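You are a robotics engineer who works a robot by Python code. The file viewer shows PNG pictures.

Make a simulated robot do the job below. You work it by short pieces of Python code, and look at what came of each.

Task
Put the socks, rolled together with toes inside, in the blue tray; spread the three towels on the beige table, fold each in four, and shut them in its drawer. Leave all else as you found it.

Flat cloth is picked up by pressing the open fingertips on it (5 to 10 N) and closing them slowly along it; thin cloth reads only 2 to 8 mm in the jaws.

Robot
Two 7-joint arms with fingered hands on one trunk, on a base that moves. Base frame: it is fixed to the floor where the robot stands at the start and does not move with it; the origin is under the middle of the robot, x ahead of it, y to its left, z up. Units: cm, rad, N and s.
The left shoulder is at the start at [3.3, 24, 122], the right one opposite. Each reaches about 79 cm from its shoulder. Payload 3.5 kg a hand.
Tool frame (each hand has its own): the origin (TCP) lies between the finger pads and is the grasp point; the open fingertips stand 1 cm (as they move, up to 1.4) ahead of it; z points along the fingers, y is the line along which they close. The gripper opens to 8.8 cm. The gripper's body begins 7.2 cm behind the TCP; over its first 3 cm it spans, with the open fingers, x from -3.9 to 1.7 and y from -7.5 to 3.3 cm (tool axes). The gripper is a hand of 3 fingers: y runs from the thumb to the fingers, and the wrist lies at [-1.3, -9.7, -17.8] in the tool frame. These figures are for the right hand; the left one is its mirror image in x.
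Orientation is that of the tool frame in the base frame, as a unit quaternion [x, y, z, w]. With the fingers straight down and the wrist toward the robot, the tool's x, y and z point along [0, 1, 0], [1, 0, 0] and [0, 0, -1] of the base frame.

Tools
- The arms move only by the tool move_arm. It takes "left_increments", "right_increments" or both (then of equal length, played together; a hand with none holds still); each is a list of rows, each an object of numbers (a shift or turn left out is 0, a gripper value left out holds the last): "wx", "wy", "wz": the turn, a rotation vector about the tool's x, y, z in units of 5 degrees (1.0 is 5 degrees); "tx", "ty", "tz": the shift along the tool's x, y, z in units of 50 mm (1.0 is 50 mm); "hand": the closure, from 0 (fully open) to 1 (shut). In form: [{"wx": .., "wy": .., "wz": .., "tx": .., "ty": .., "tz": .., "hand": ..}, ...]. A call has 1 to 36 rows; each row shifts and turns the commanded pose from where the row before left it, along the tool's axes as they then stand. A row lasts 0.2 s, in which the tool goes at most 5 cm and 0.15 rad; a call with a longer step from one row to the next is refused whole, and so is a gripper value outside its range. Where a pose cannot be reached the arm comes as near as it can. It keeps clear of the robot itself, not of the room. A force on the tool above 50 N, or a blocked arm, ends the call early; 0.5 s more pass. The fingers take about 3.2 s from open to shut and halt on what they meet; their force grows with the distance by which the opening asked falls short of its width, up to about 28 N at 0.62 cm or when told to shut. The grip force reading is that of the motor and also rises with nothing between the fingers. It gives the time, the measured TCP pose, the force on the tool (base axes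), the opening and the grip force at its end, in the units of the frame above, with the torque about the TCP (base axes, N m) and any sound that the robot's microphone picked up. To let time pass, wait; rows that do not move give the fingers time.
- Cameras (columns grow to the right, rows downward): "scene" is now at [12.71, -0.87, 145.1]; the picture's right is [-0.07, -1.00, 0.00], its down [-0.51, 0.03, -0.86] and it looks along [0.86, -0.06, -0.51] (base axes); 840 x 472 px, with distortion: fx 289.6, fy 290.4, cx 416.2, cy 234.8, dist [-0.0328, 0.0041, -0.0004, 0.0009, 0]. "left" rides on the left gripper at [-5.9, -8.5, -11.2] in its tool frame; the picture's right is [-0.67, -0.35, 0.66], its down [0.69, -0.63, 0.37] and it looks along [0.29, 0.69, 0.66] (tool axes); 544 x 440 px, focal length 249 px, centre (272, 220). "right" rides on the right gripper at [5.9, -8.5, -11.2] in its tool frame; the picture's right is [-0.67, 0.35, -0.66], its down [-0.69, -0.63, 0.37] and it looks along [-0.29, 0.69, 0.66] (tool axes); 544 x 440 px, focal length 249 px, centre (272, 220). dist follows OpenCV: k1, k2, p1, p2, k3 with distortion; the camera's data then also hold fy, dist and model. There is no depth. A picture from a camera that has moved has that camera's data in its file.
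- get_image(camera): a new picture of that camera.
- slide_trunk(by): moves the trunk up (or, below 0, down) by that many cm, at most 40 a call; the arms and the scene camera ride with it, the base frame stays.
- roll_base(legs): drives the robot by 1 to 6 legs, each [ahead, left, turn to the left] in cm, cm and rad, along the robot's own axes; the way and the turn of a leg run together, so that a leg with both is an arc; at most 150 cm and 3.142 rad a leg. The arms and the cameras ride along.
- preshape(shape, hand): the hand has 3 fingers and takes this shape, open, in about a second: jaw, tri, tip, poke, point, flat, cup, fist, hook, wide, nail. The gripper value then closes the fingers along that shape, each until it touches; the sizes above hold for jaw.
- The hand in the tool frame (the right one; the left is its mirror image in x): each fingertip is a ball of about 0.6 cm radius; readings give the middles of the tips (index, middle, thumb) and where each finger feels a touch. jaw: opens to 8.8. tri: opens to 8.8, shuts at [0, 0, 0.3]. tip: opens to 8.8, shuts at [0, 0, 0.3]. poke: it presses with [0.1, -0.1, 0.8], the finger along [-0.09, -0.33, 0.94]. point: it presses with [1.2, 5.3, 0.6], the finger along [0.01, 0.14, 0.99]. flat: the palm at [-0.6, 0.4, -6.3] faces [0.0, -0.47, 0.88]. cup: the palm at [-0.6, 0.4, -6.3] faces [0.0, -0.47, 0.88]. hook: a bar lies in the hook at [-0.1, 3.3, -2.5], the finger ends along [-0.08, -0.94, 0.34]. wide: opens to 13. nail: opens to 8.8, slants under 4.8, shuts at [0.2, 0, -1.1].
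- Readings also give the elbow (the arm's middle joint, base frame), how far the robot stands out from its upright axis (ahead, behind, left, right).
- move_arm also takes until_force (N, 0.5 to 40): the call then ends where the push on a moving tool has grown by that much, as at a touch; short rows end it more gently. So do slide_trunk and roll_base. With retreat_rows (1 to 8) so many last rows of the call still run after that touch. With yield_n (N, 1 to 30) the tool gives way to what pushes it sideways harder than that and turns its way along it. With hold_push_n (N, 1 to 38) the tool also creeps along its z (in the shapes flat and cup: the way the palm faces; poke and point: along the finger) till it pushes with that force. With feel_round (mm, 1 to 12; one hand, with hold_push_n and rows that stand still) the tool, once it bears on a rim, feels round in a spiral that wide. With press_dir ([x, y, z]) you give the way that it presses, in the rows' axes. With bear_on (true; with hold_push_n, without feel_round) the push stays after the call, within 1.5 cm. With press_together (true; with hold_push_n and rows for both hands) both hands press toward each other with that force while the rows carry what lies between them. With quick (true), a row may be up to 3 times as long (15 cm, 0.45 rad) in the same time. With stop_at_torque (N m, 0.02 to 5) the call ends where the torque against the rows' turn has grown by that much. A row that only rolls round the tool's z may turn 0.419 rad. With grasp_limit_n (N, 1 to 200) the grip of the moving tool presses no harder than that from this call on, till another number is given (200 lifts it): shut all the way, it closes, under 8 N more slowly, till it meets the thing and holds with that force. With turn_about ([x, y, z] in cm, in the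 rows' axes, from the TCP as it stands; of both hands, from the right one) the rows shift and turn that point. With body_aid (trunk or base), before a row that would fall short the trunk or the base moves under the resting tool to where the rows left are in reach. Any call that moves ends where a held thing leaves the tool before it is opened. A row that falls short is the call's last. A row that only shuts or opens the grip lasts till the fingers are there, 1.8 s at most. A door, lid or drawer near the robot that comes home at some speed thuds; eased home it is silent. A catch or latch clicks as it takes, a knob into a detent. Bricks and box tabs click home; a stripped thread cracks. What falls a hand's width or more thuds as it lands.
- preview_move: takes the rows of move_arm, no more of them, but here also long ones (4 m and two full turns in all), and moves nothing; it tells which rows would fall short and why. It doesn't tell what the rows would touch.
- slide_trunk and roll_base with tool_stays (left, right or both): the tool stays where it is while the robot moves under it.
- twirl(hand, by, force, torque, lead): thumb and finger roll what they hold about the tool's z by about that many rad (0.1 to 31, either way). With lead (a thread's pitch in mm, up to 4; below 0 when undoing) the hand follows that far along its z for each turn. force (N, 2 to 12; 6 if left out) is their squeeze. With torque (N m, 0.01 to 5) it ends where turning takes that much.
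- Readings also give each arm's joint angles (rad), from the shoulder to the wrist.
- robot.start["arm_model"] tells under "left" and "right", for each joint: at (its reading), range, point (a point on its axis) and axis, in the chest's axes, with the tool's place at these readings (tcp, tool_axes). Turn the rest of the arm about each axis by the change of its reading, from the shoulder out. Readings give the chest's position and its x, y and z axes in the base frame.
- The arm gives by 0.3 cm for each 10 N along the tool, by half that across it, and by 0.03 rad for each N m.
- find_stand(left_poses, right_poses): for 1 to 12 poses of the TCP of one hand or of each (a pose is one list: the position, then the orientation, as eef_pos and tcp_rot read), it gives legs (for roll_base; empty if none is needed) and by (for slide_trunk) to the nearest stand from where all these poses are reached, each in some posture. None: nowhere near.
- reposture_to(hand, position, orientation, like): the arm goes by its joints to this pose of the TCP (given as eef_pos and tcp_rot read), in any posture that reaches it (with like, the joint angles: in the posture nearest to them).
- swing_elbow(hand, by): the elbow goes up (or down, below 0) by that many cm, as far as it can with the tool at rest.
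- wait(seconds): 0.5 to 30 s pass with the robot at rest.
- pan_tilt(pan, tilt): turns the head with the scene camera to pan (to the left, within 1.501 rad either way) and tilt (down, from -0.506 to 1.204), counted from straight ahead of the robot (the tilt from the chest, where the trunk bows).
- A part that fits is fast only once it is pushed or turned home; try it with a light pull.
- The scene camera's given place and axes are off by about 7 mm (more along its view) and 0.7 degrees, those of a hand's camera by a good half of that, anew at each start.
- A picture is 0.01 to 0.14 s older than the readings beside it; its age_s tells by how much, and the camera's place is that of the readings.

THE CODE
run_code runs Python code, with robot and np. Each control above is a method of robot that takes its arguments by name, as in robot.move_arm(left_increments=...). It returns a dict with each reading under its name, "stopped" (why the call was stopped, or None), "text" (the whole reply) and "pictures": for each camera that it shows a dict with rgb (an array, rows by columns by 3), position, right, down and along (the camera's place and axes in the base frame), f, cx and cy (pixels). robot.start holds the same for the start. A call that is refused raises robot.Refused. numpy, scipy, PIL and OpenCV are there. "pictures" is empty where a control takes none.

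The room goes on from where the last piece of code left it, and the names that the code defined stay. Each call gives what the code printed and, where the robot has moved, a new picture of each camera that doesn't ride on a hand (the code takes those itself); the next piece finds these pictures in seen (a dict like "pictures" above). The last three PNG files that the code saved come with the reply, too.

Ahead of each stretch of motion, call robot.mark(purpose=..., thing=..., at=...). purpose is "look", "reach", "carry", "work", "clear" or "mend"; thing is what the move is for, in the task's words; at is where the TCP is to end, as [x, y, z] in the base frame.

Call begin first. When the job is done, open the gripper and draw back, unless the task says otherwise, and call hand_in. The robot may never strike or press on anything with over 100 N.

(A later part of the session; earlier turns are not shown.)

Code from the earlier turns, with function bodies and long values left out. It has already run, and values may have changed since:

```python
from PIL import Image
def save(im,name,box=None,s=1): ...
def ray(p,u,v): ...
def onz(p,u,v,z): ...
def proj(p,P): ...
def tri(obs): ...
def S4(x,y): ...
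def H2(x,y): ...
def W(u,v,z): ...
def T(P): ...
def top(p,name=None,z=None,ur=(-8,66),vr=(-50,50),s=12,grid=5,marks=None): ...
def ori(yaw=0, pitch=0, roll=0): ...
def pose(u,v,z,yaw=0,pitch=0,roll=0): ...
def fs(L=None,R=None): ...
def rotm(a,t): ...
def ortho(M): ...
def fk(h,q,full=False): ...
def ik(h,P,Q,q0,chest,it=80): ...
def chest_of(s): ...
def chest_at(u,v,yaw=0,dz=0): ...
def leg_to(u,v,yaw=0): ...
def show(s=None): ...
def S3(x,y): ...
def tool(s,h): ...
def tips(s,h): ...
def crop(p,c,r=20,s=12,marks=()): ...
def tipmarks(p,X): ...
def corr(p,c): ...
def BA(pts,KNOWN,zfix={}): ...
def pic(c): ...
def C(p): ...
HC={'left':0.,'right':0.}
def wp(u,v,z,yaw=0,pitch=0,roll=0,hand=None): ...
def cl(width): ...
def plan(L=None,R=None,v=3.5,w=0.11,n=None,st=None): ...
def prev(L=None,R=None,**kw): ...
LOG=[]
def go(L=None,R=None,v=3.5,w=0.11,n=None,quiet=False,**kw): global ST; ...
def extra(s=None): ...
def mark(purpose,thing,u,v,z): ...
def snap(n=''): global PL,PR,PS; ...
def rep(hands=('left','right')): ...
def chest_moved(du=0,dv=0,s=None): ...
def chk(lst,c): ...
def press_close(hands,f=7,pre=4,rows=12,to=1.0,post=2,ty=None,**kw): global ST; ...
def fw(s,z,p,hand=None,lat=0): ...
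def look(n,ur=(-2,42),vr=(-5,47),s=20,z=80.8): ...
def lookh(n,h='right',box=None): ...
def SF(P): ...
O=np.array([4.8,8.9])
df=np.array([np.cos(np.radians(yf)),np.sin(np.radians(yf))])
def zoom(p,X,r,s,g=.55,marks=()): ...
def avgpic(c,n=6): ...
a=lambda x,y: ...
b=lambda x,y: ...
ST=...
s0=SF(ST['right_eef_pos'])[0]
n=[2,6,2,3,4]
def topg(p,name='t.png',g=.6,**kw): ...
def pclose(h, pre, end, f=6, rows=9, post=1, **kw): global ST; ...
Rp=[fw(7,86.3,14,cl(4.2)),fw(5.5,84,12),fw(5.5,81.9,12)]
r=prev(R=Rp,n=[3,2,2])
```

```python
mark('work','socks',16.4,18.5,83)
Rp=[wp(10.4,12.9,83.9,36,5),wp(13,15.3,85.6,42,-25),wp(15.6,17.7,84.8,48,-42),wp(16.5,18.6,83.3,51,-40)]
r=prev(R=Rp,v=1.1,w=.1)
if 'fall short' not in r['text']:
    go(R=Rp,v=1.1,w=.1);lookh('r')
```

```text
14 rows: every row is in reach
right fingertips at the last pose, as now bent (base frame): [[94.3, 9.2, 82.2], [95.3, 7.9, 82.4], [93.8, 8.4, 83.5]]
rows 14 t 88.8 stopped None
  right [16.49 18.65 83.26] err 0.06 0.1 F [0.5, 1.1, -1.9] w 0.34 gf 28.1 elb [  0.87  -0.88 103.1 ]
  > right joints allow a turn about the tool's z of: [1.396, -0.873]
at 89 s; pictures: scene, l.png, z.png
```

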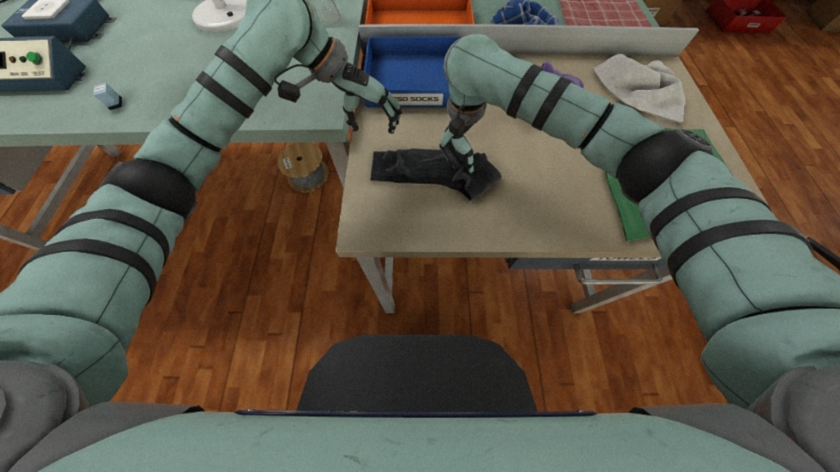

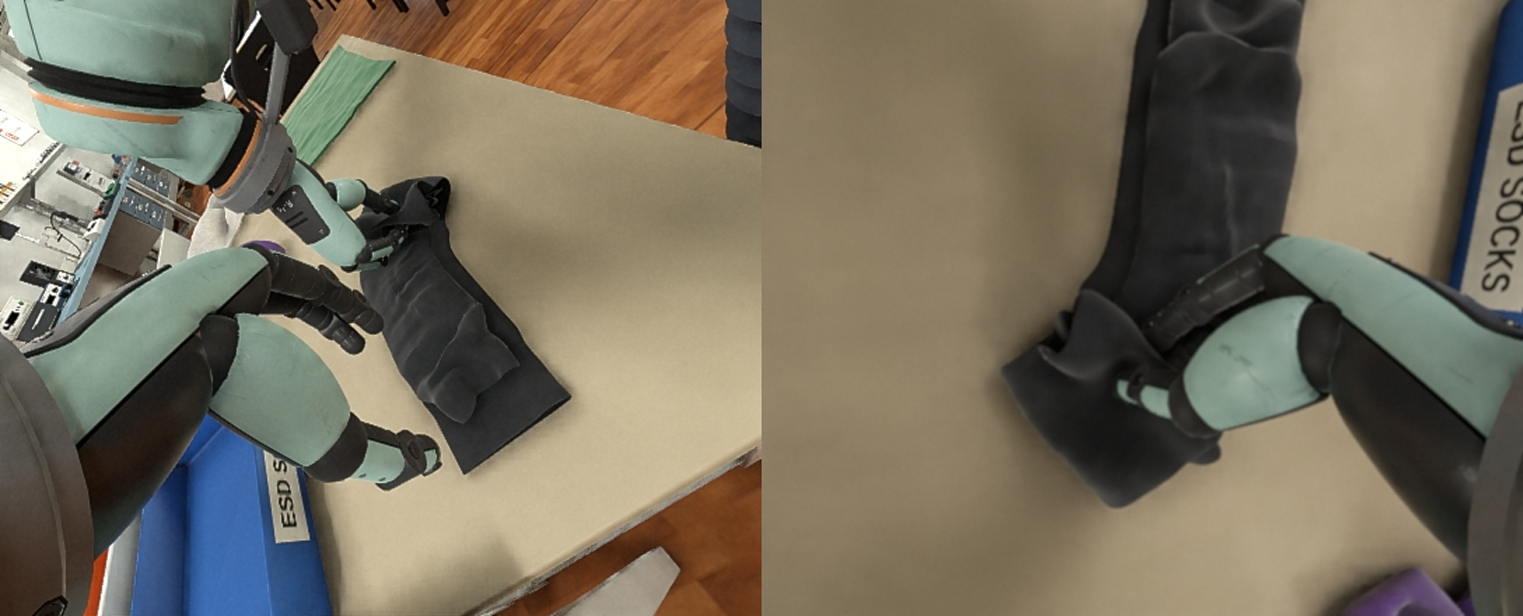

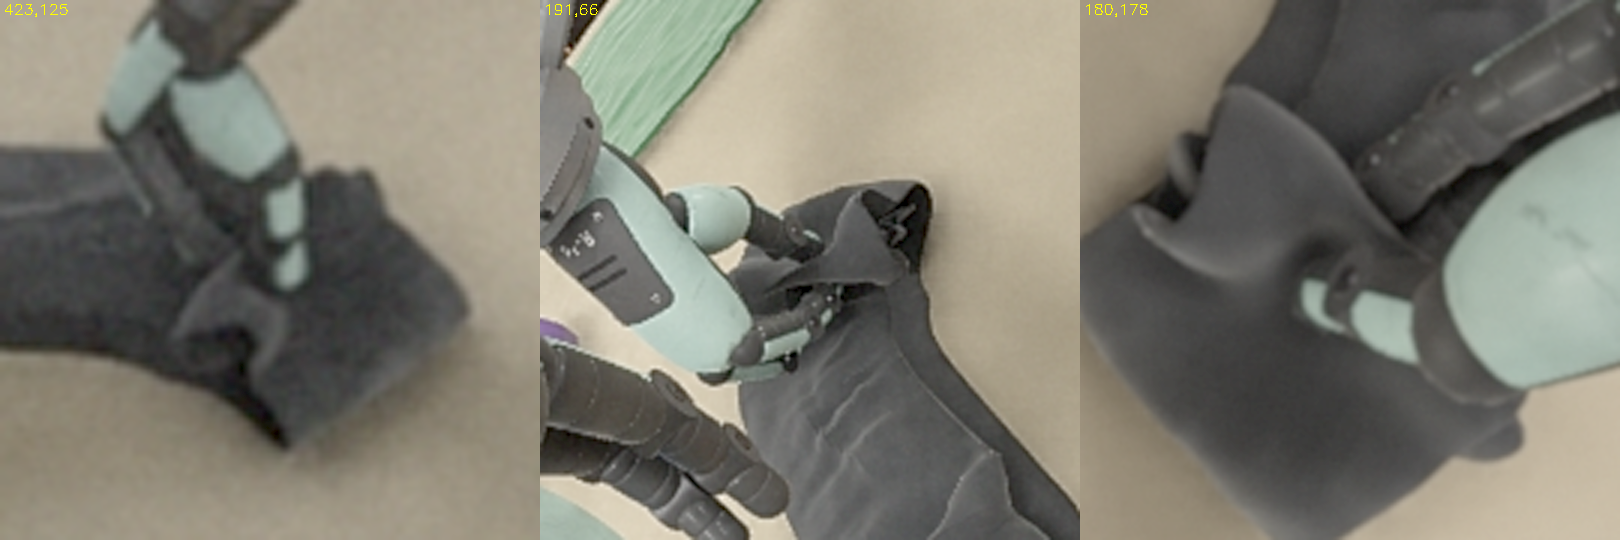

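```python
O=np.array([16.5,18.6]);yf=51;df=np.array([np.cos(np.radians(yf)),np.sin(np.radians(yf))])
Rp=[fw(0,82.4,-15),fw(1.7,82.6,5,cl(3.2)),fw(3,83.6,8),fw(4.5,84.8,10),fw(1,87,14,cl(4.6))]
n=[4,6,2,2,4]
r=prev(R=Rp,n=n)
if 'fall short' not in r['text']:
    go(R=Rp,n=n);lookh('s');topg(avgpic('scene',4),z=81.5,ur=(2,32),vr=(2,44),s=25)
```

```text
18 rows: every row is in reach
right fingertips at the last pose, as now bent (base frame): [[95.4, 9.9, 86.9], [96.3, 8.5, 86.8], [94.4, 8.8, 86.6]]
rows 18 t 93.3 stopped None
  right [17.18 19.32 86.99] err 0.07 0.5 F [-1.2, 2.6, 1.8] w 4.48 gf 0.2 elb [-10.11 -11.62  94.2 ]
  > right joints allow a turn about the tool's z of: [1.92, -4.363]
at 93 s; pictures: scene, l.png, z.png, t.png
```

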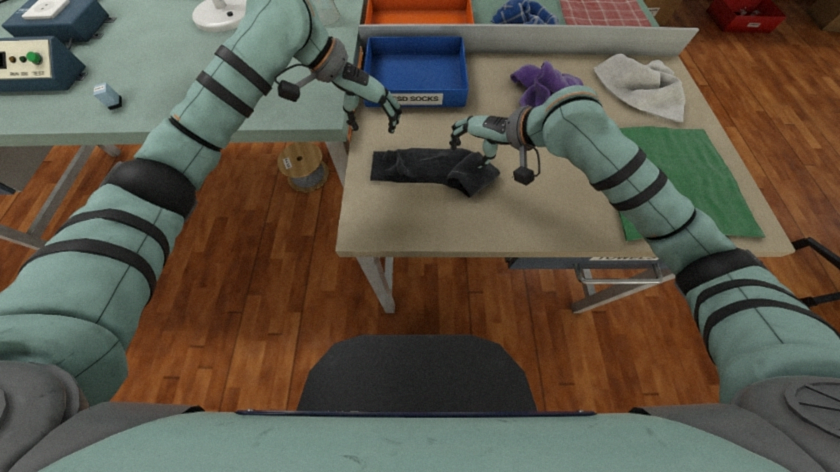

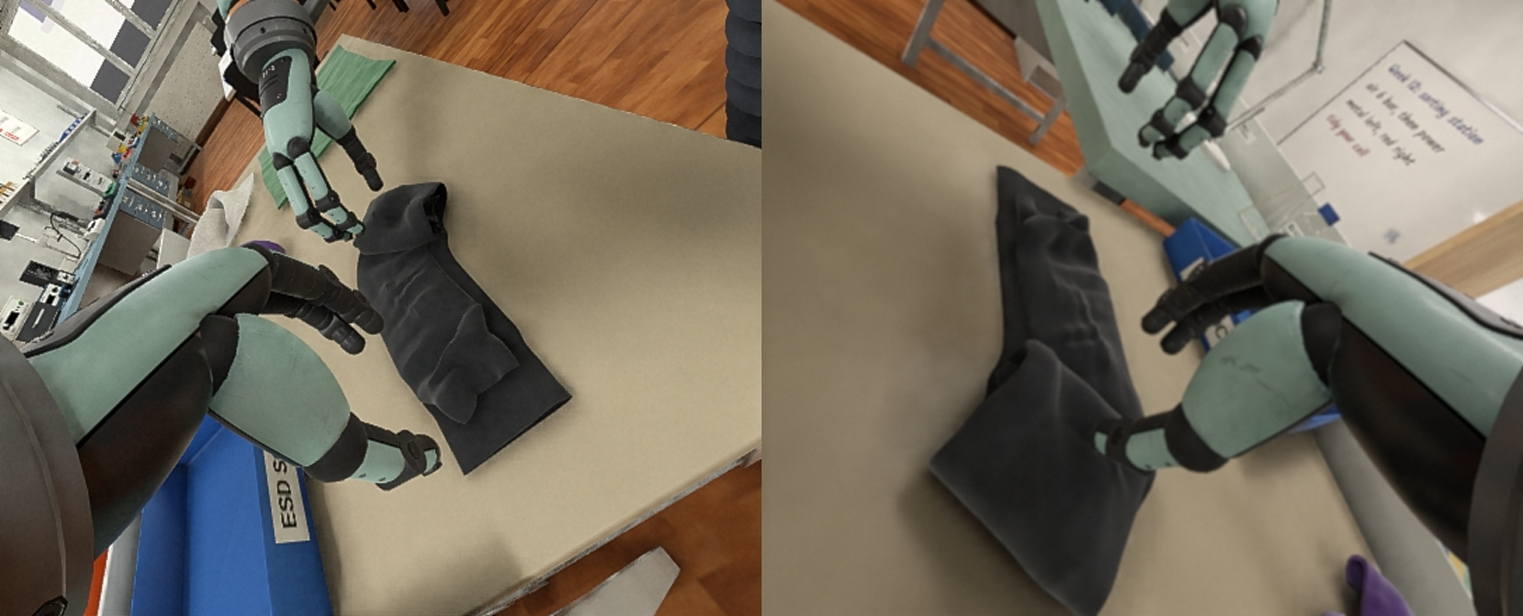

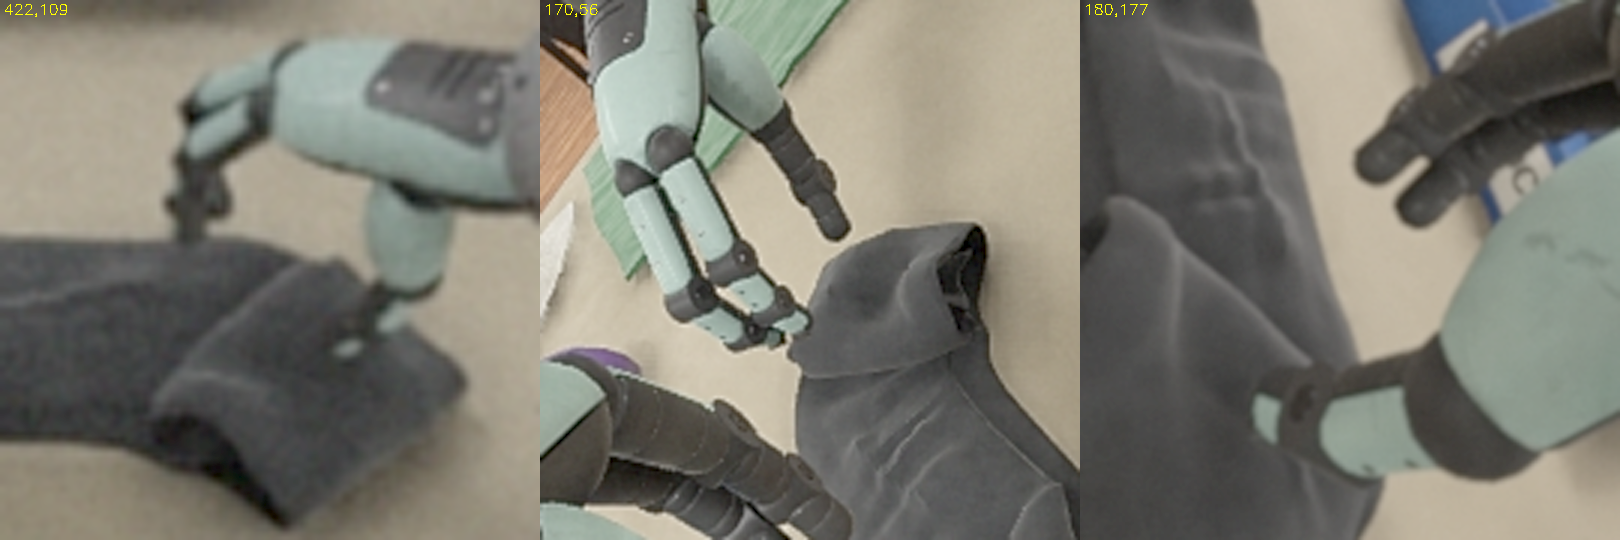

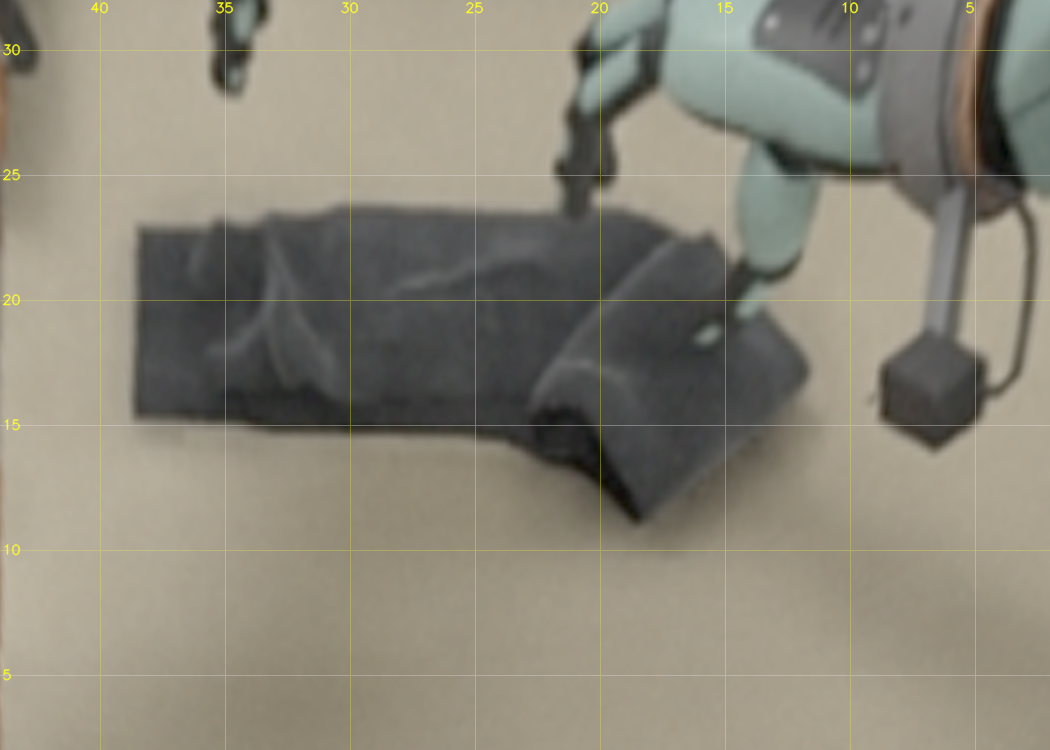

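```python
O=np.array([14.1,15.0]);yf=47.5;df=np.array([np.cos(np.radians(yf)),np.sin(np.radians(yf))])
mark('work','socks',*(O+1.8*df),81.7)
Rp=[fw(2.2,86.2,14),fw(1.3,84.2,14),fw(1.3,82.1,14)]
Lp=[wp(16,43,94,-80),wp(11,48,96,-68),wp(9,50,96.5,-62)]
r=prev(Lp,Rp,n=[3,2,2])
if 'fall short' not in r['text']:
    go(Lp,Rp,n=[3,2,2])
    pclose('right',3,fw(2.1,82.1,25,1.0),f=5,rows=10)
    lookh('t')
```

```text
7 rows: every row is in reach
left fingertips at the last pose, as now bent (base frame): [[95.2, 37.3, 96.2], [96.7, 37.6, 96.1], [94.4, 44.0, 96.3]]
right fingertips at the last pose, as now bent (base frame): [[94.2, 8.3, 82.5], [95.0, 7.0, 82.5], [89.7, 4.8, 81.1]]
rows 7 t 95.1 stopped None
  left [ 8.96 50.01 96.51] err 0.04 0.3 F [-0.1, -2.6, -3.0] w 5.28 gf 0.0 elb [-13.53  78.31 103.89]
  right [14.95 15.98 82.02] err 0.09 0.5 F [-2.6, 0.9, 2.2] w 4.48 gf 0.0 elb [-15.27 -13.22  91.6 ]
  > left joints allow a turn about the tool's z of: [1.222, -1.745]
  > right joints allow a turn about the tool's z of: [1.745, -4.363]
t 98.4 stopped None
  right [15.6  16.69 81.74] F [-2.4, -0.2, 4.2] w 1.06 gf 27.8 tips [[0.62, 1.07, 0.3], [-0.86, 1.24, 0.27], [0.15, -0.5, 0.01]]
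  > right joints allow a turn about the tool's z of: [1.222, -4.363]
at 98 s; pictures: scene, l.png, z.png
```

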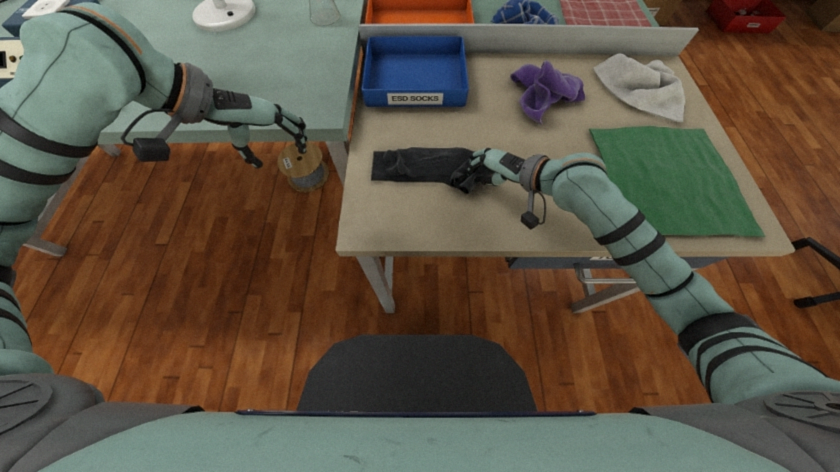

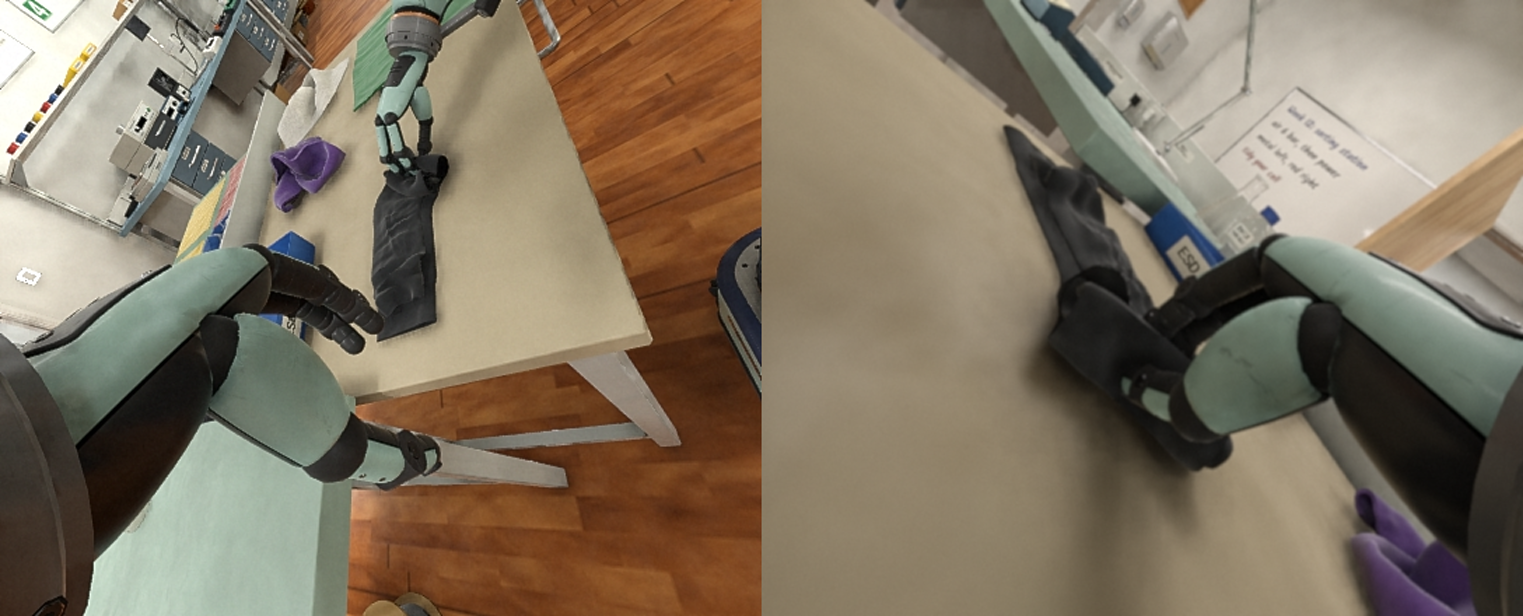

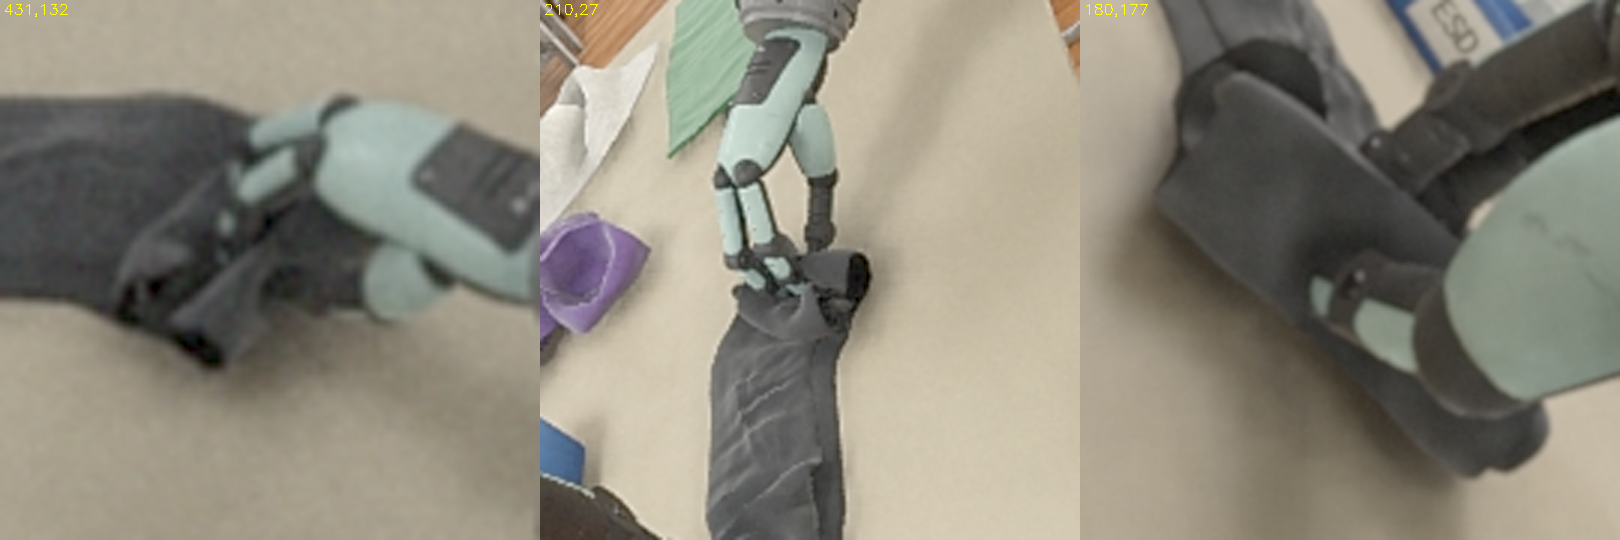

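```python
mark('work','socks',18.9,24.4,83.6)
Rp=[wp(15.9,17.2,84.2,52,5),wp(17.4,20.2,86,66,-22),wp(18.6,23.3,85.2,80,-38),wp(18.9,24.4,83.7,86,-36)]
r=prev(R=Rp,v=1.1,w=.1)
if 'fall short' not in r['text']:
    go(R=Rp,v=1.1,w=.1);lookh('u')
```

```text
15 rows: every row is in reach
right fingertips at the last pose, as now bent (base frame): [[97.8, 14.3, 82.7], [99.2, 14.0, 82.6], [97.8, 13.1, 83.9]]
rows 15 t 102.0 stopped None
  right [18.98 24.51 83.62] err 0.16 0.2 F [1.8, 1.6, -0.6] w 0.57 gf 28.2 elb [  1.73   4.75 103.6 ]
  > right joints allow a turn about the tool's z of: [2.094, -0.524]
at 102 s; pictures: scene, l.png, z.png
```

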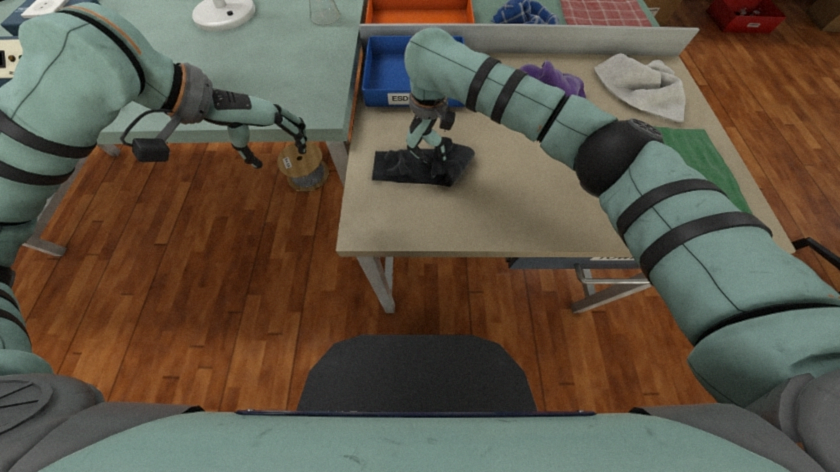

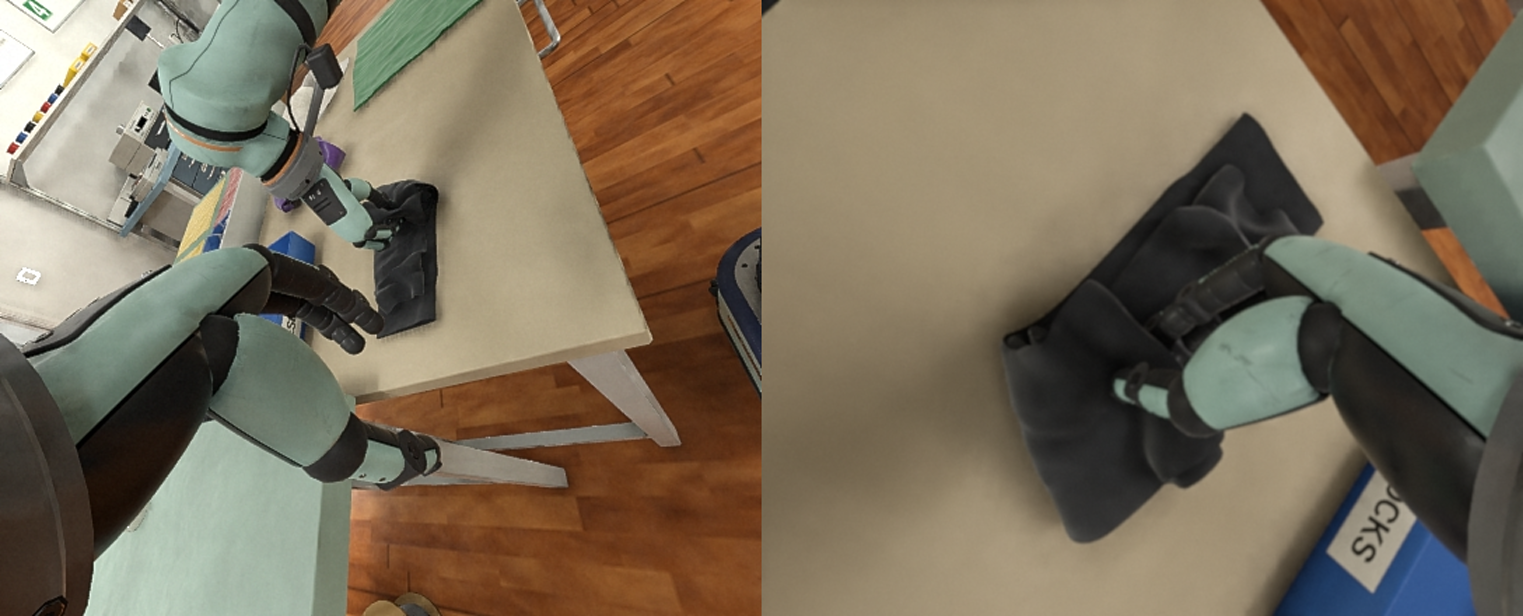

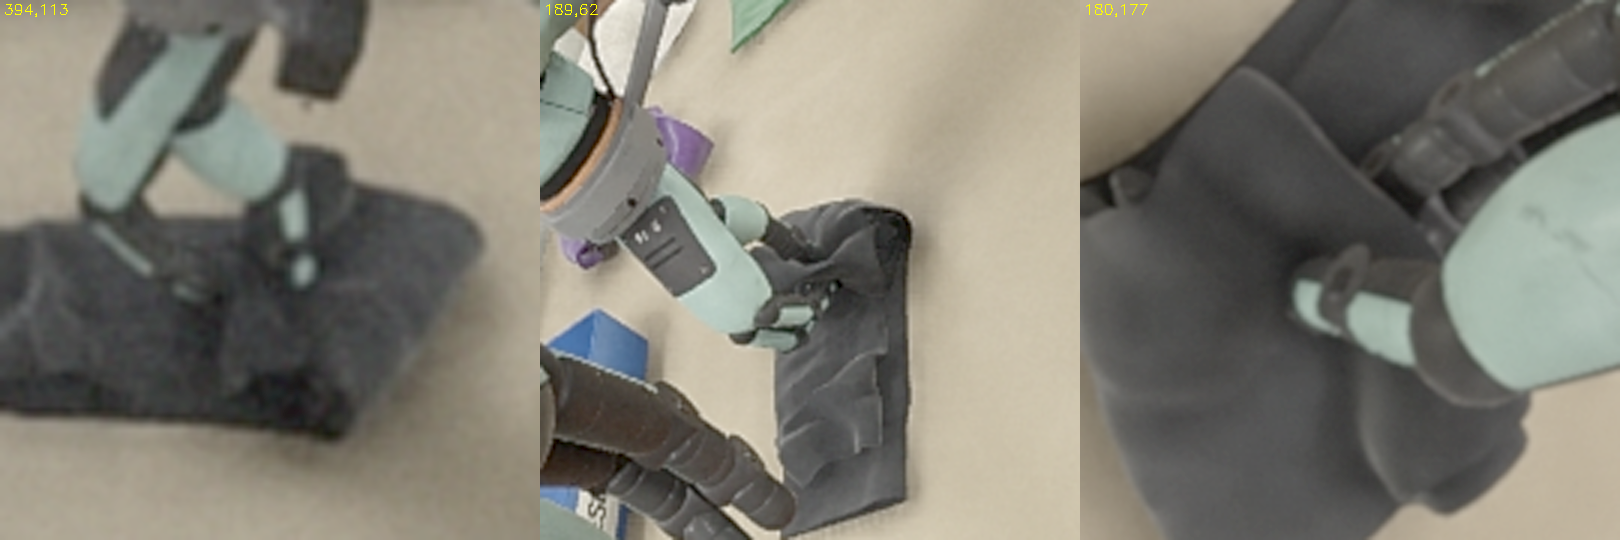

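```python
O=np.array([18.9,24.4]);yf=86;df=np.array([np.cos(np.radians(yf)),np.sin(np.radians(yf))])
Rp=[fw(0,82.7,-15),fw(1.6,82.9,3,cl(3.4)),fw(2.8,84,6),fw(3.5,85.5,8),wp(18.8,22.5,87.5,74,14,hand=cl(5))]
n=[4,6,2,2,4]
r=prev(R=Rp,n=n)
if 'fall short' not in r['text']:
    go(R=Rp,n=n);lookh('v');topg(avgpic('scene',4),z=81.8,ur=(2,32),vr=(2,44),s=25)
```

```text
18 rows: every row is in reach
right fingertips at the last pose, as now bent (base frame): [[97.6, 12.6, 87.4], [98.6, 11.8, 87.4], [96.8, 11.1, 87.1]]
rows 18 t 106.6 stopped None
  right [18.74 22.44 87.43] err 0.11 0.3 F [-3.6, 1.2, 1.4] w 4.79 gf 0.1 elb [-6.45 -7.52 94.7 ]
  > right joints allow a turn about the tool's z of: [2.443, -3.84]
at 107 s; pictures: scene, l.png, z.png, t.png
```

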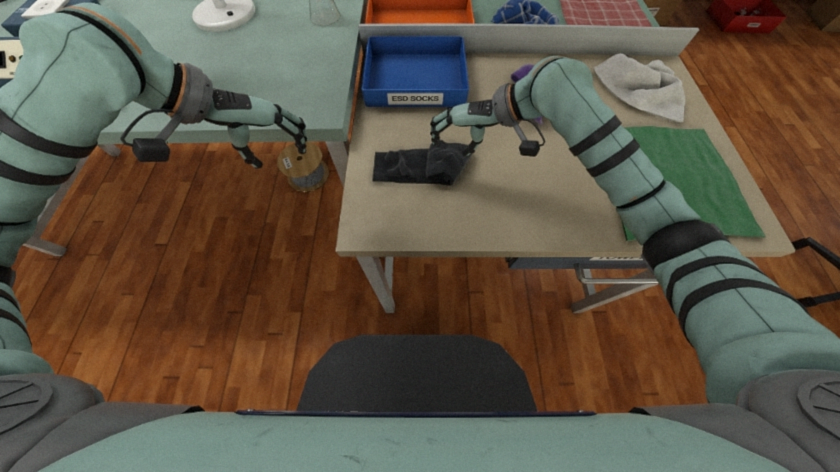

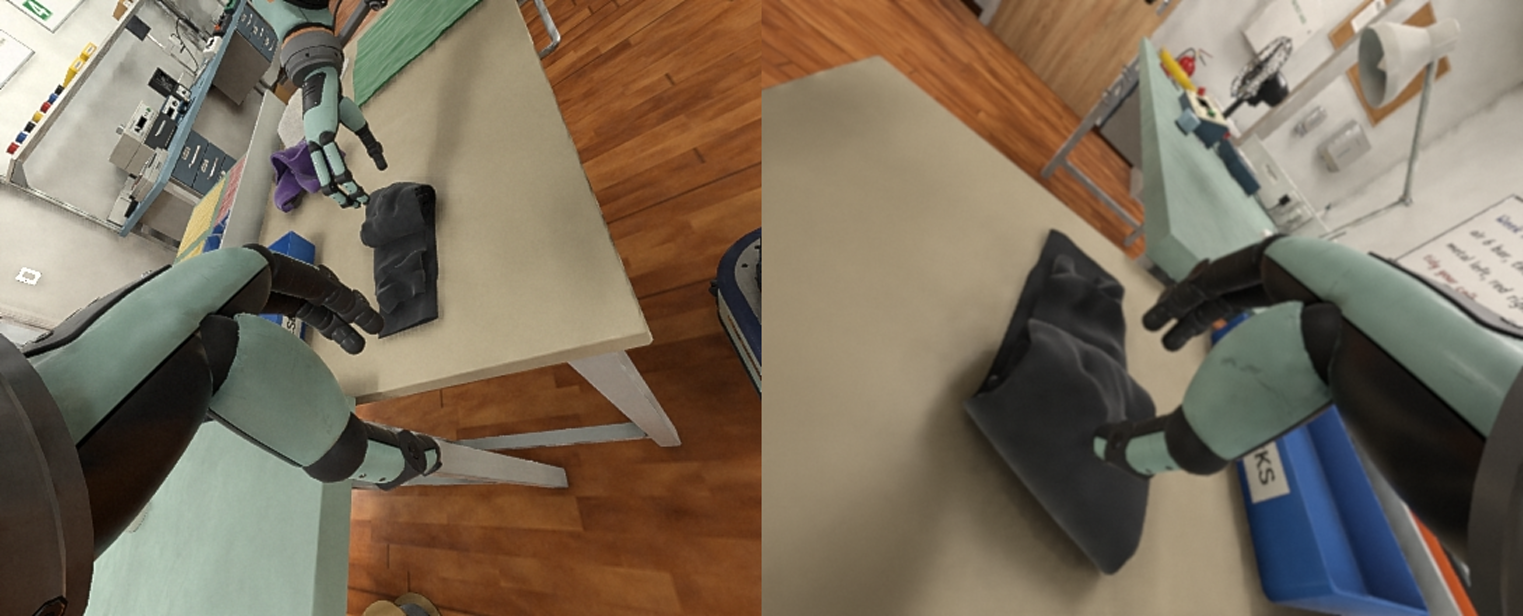

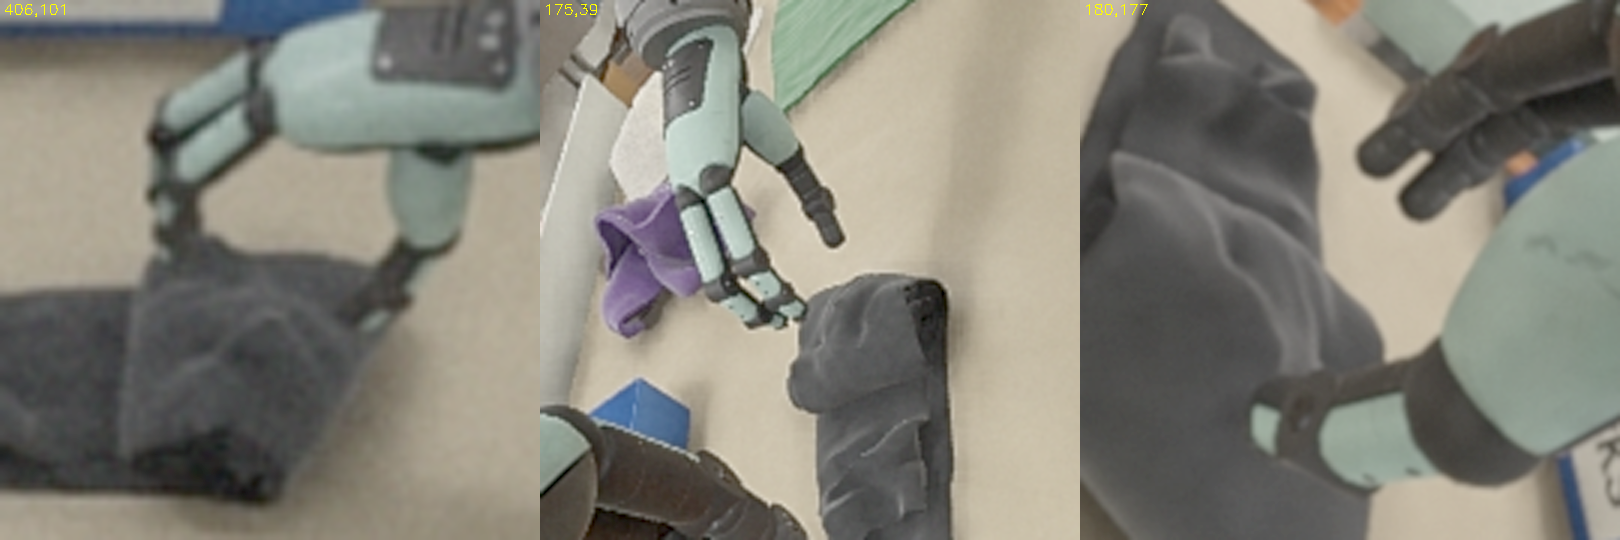

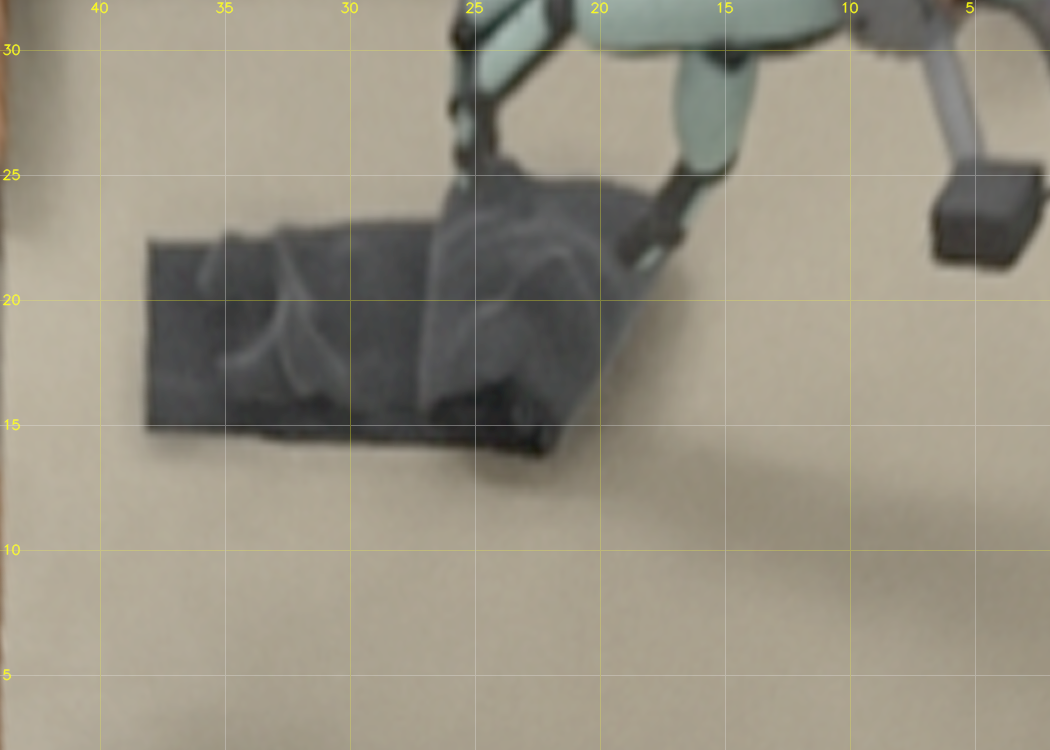

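```python
O=np.array([18.7,19.2]);yf=66;df=np.array([np.cos(np.radians(yf)),np.sin(np.radians(yf))])
mark('work','socks',*(O+2.2*df),82)
Rp=[fw(1.8,85.8,14),fw(1.5,84,14),fw(1.5,82.2,14)]
r=prev(R=Rp,n=[2,1.5,2])
r2=prev(R=Rp+[wp(19.8,21.9,84.5,70,5),wp(19.7,26,86.8,82,-20),wp(19.4,29.8,85.8,92,-32),wp(19.3,30.9,84,95,-28)],v=3,w=.14)
if 'fall short' not in r['text']+r2['text']:
    go(R=Rp,n=[2,1.5,2])
    pclose('right',3,fw(2.5,82.2,24,1.0),f=5,rows=10)
    lookh('w')
```

```text
6 rows: every row is in reach
right fingertips at the last pose, as now bent (base frame): [[99.0, 12.3, 82.7], [100.2, 11.3, 82.7], [95.6, 7.3, 81.3]]
12 rows: every row is in reach
right fingertips at the last pose, as now bent (base frame): [[100.1, 22.2, 82.3], [101.6, 21.9, 82.3], [99.6, 16.7, 85.3]]
rows 6 t 108.0 stopped None
  right [19.37 20.59 82.23] err 0.07 0.3 F [-2.7, 0.0, 1.9] w 4.79 gf 0.0 elb [-9.06 -7.81 92.2 ]
  > right joints allow a turn about the tool's z of: [2.094, -3.84]
t 111.5 stopped None
  right [19.7  21.56 82.  ] F [-4.9, 0.8, 5.2] w 1.22 gf 27.8 tips [[0.51, 1.31, 0.32], [-1.07, 1.51, 0.3], [-0.29, -0.53, 0.03]]
  > right joints allow a turn about the tool's z of: [1.745, -3.665]
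at 112 s; pictures: scene, l.png, z.png
```

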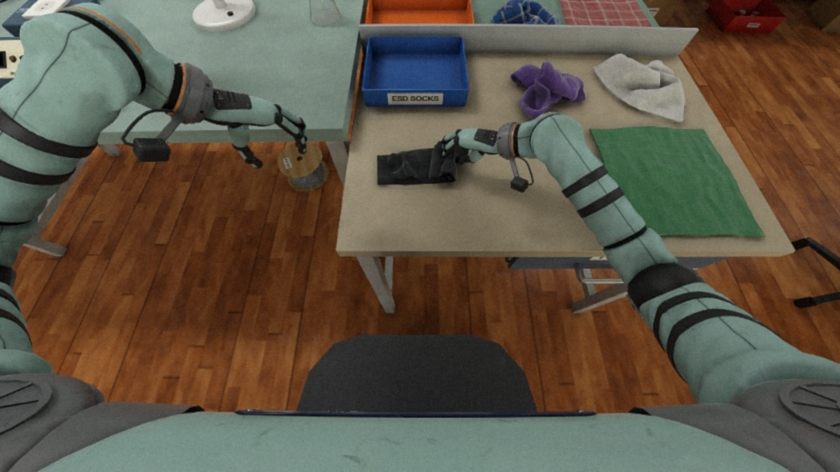

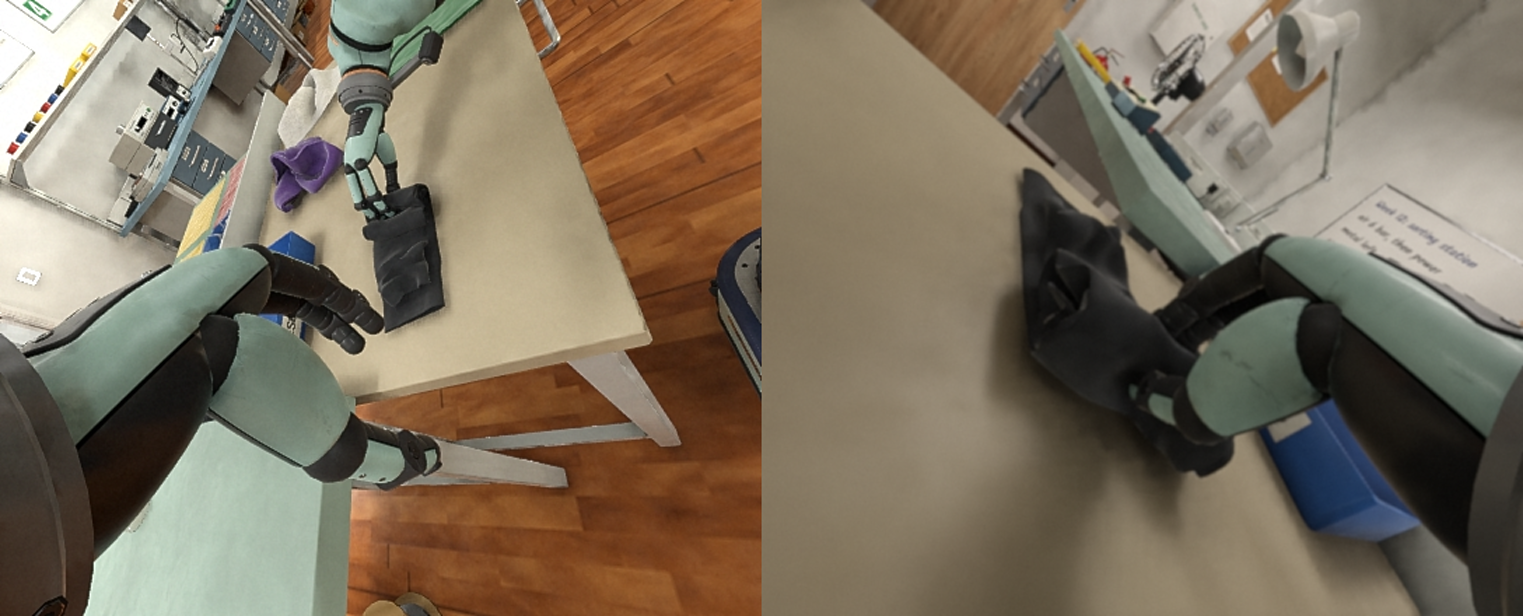

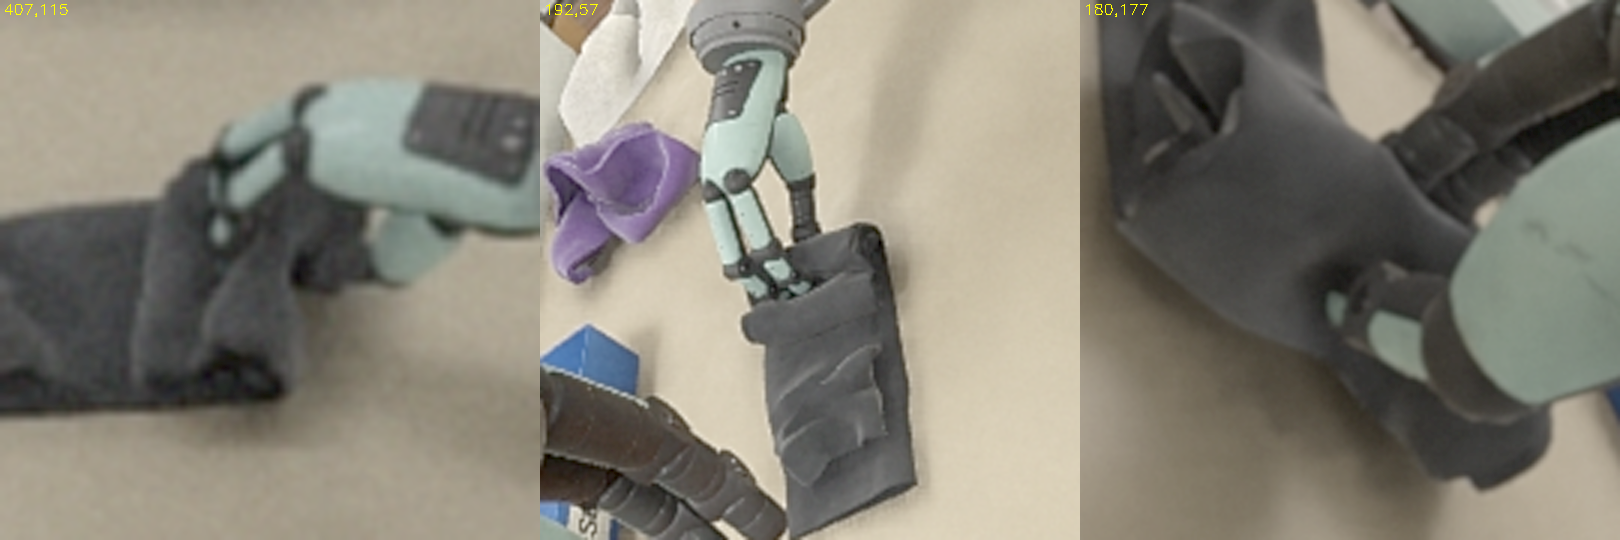

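```python
mark('work','socks',19,30.2,83.8)
Rp=[wp(19.8,22,84.5,70,5),wp(19.5,25.6,86.5,83,-20),wp(19.1,29.1,85.6,95,-32),wp(18.9,30.2,83.9,98,-28)]
r=prev(R=Rp,v=1.1,w=.1)
if 'fall short' not in r['text']:
    go(R=Rp,v=1.1,w=.1);lookh('x')
```

```text
14 rows: every row is in reach
right fingertips at the last pose, as now bent (base frame): [[99.2, 20.0, 82.9], [100.6, 20.0, 82.8], [99.8, 18.5, 84.0]]
rows 14 t 114.9 stopped None
  right [18.94 30.26 83.76] err 0.16 0.4 F [-0.2, 0.7, 1.4] w 0.72 gf 28.1 elb [  1.57   8.02 103.3 ]
  > right joints allow a turn about the tool's z of: [2.094, -0.524]
at 115 s; pictures: scene, l.png, z.png
```

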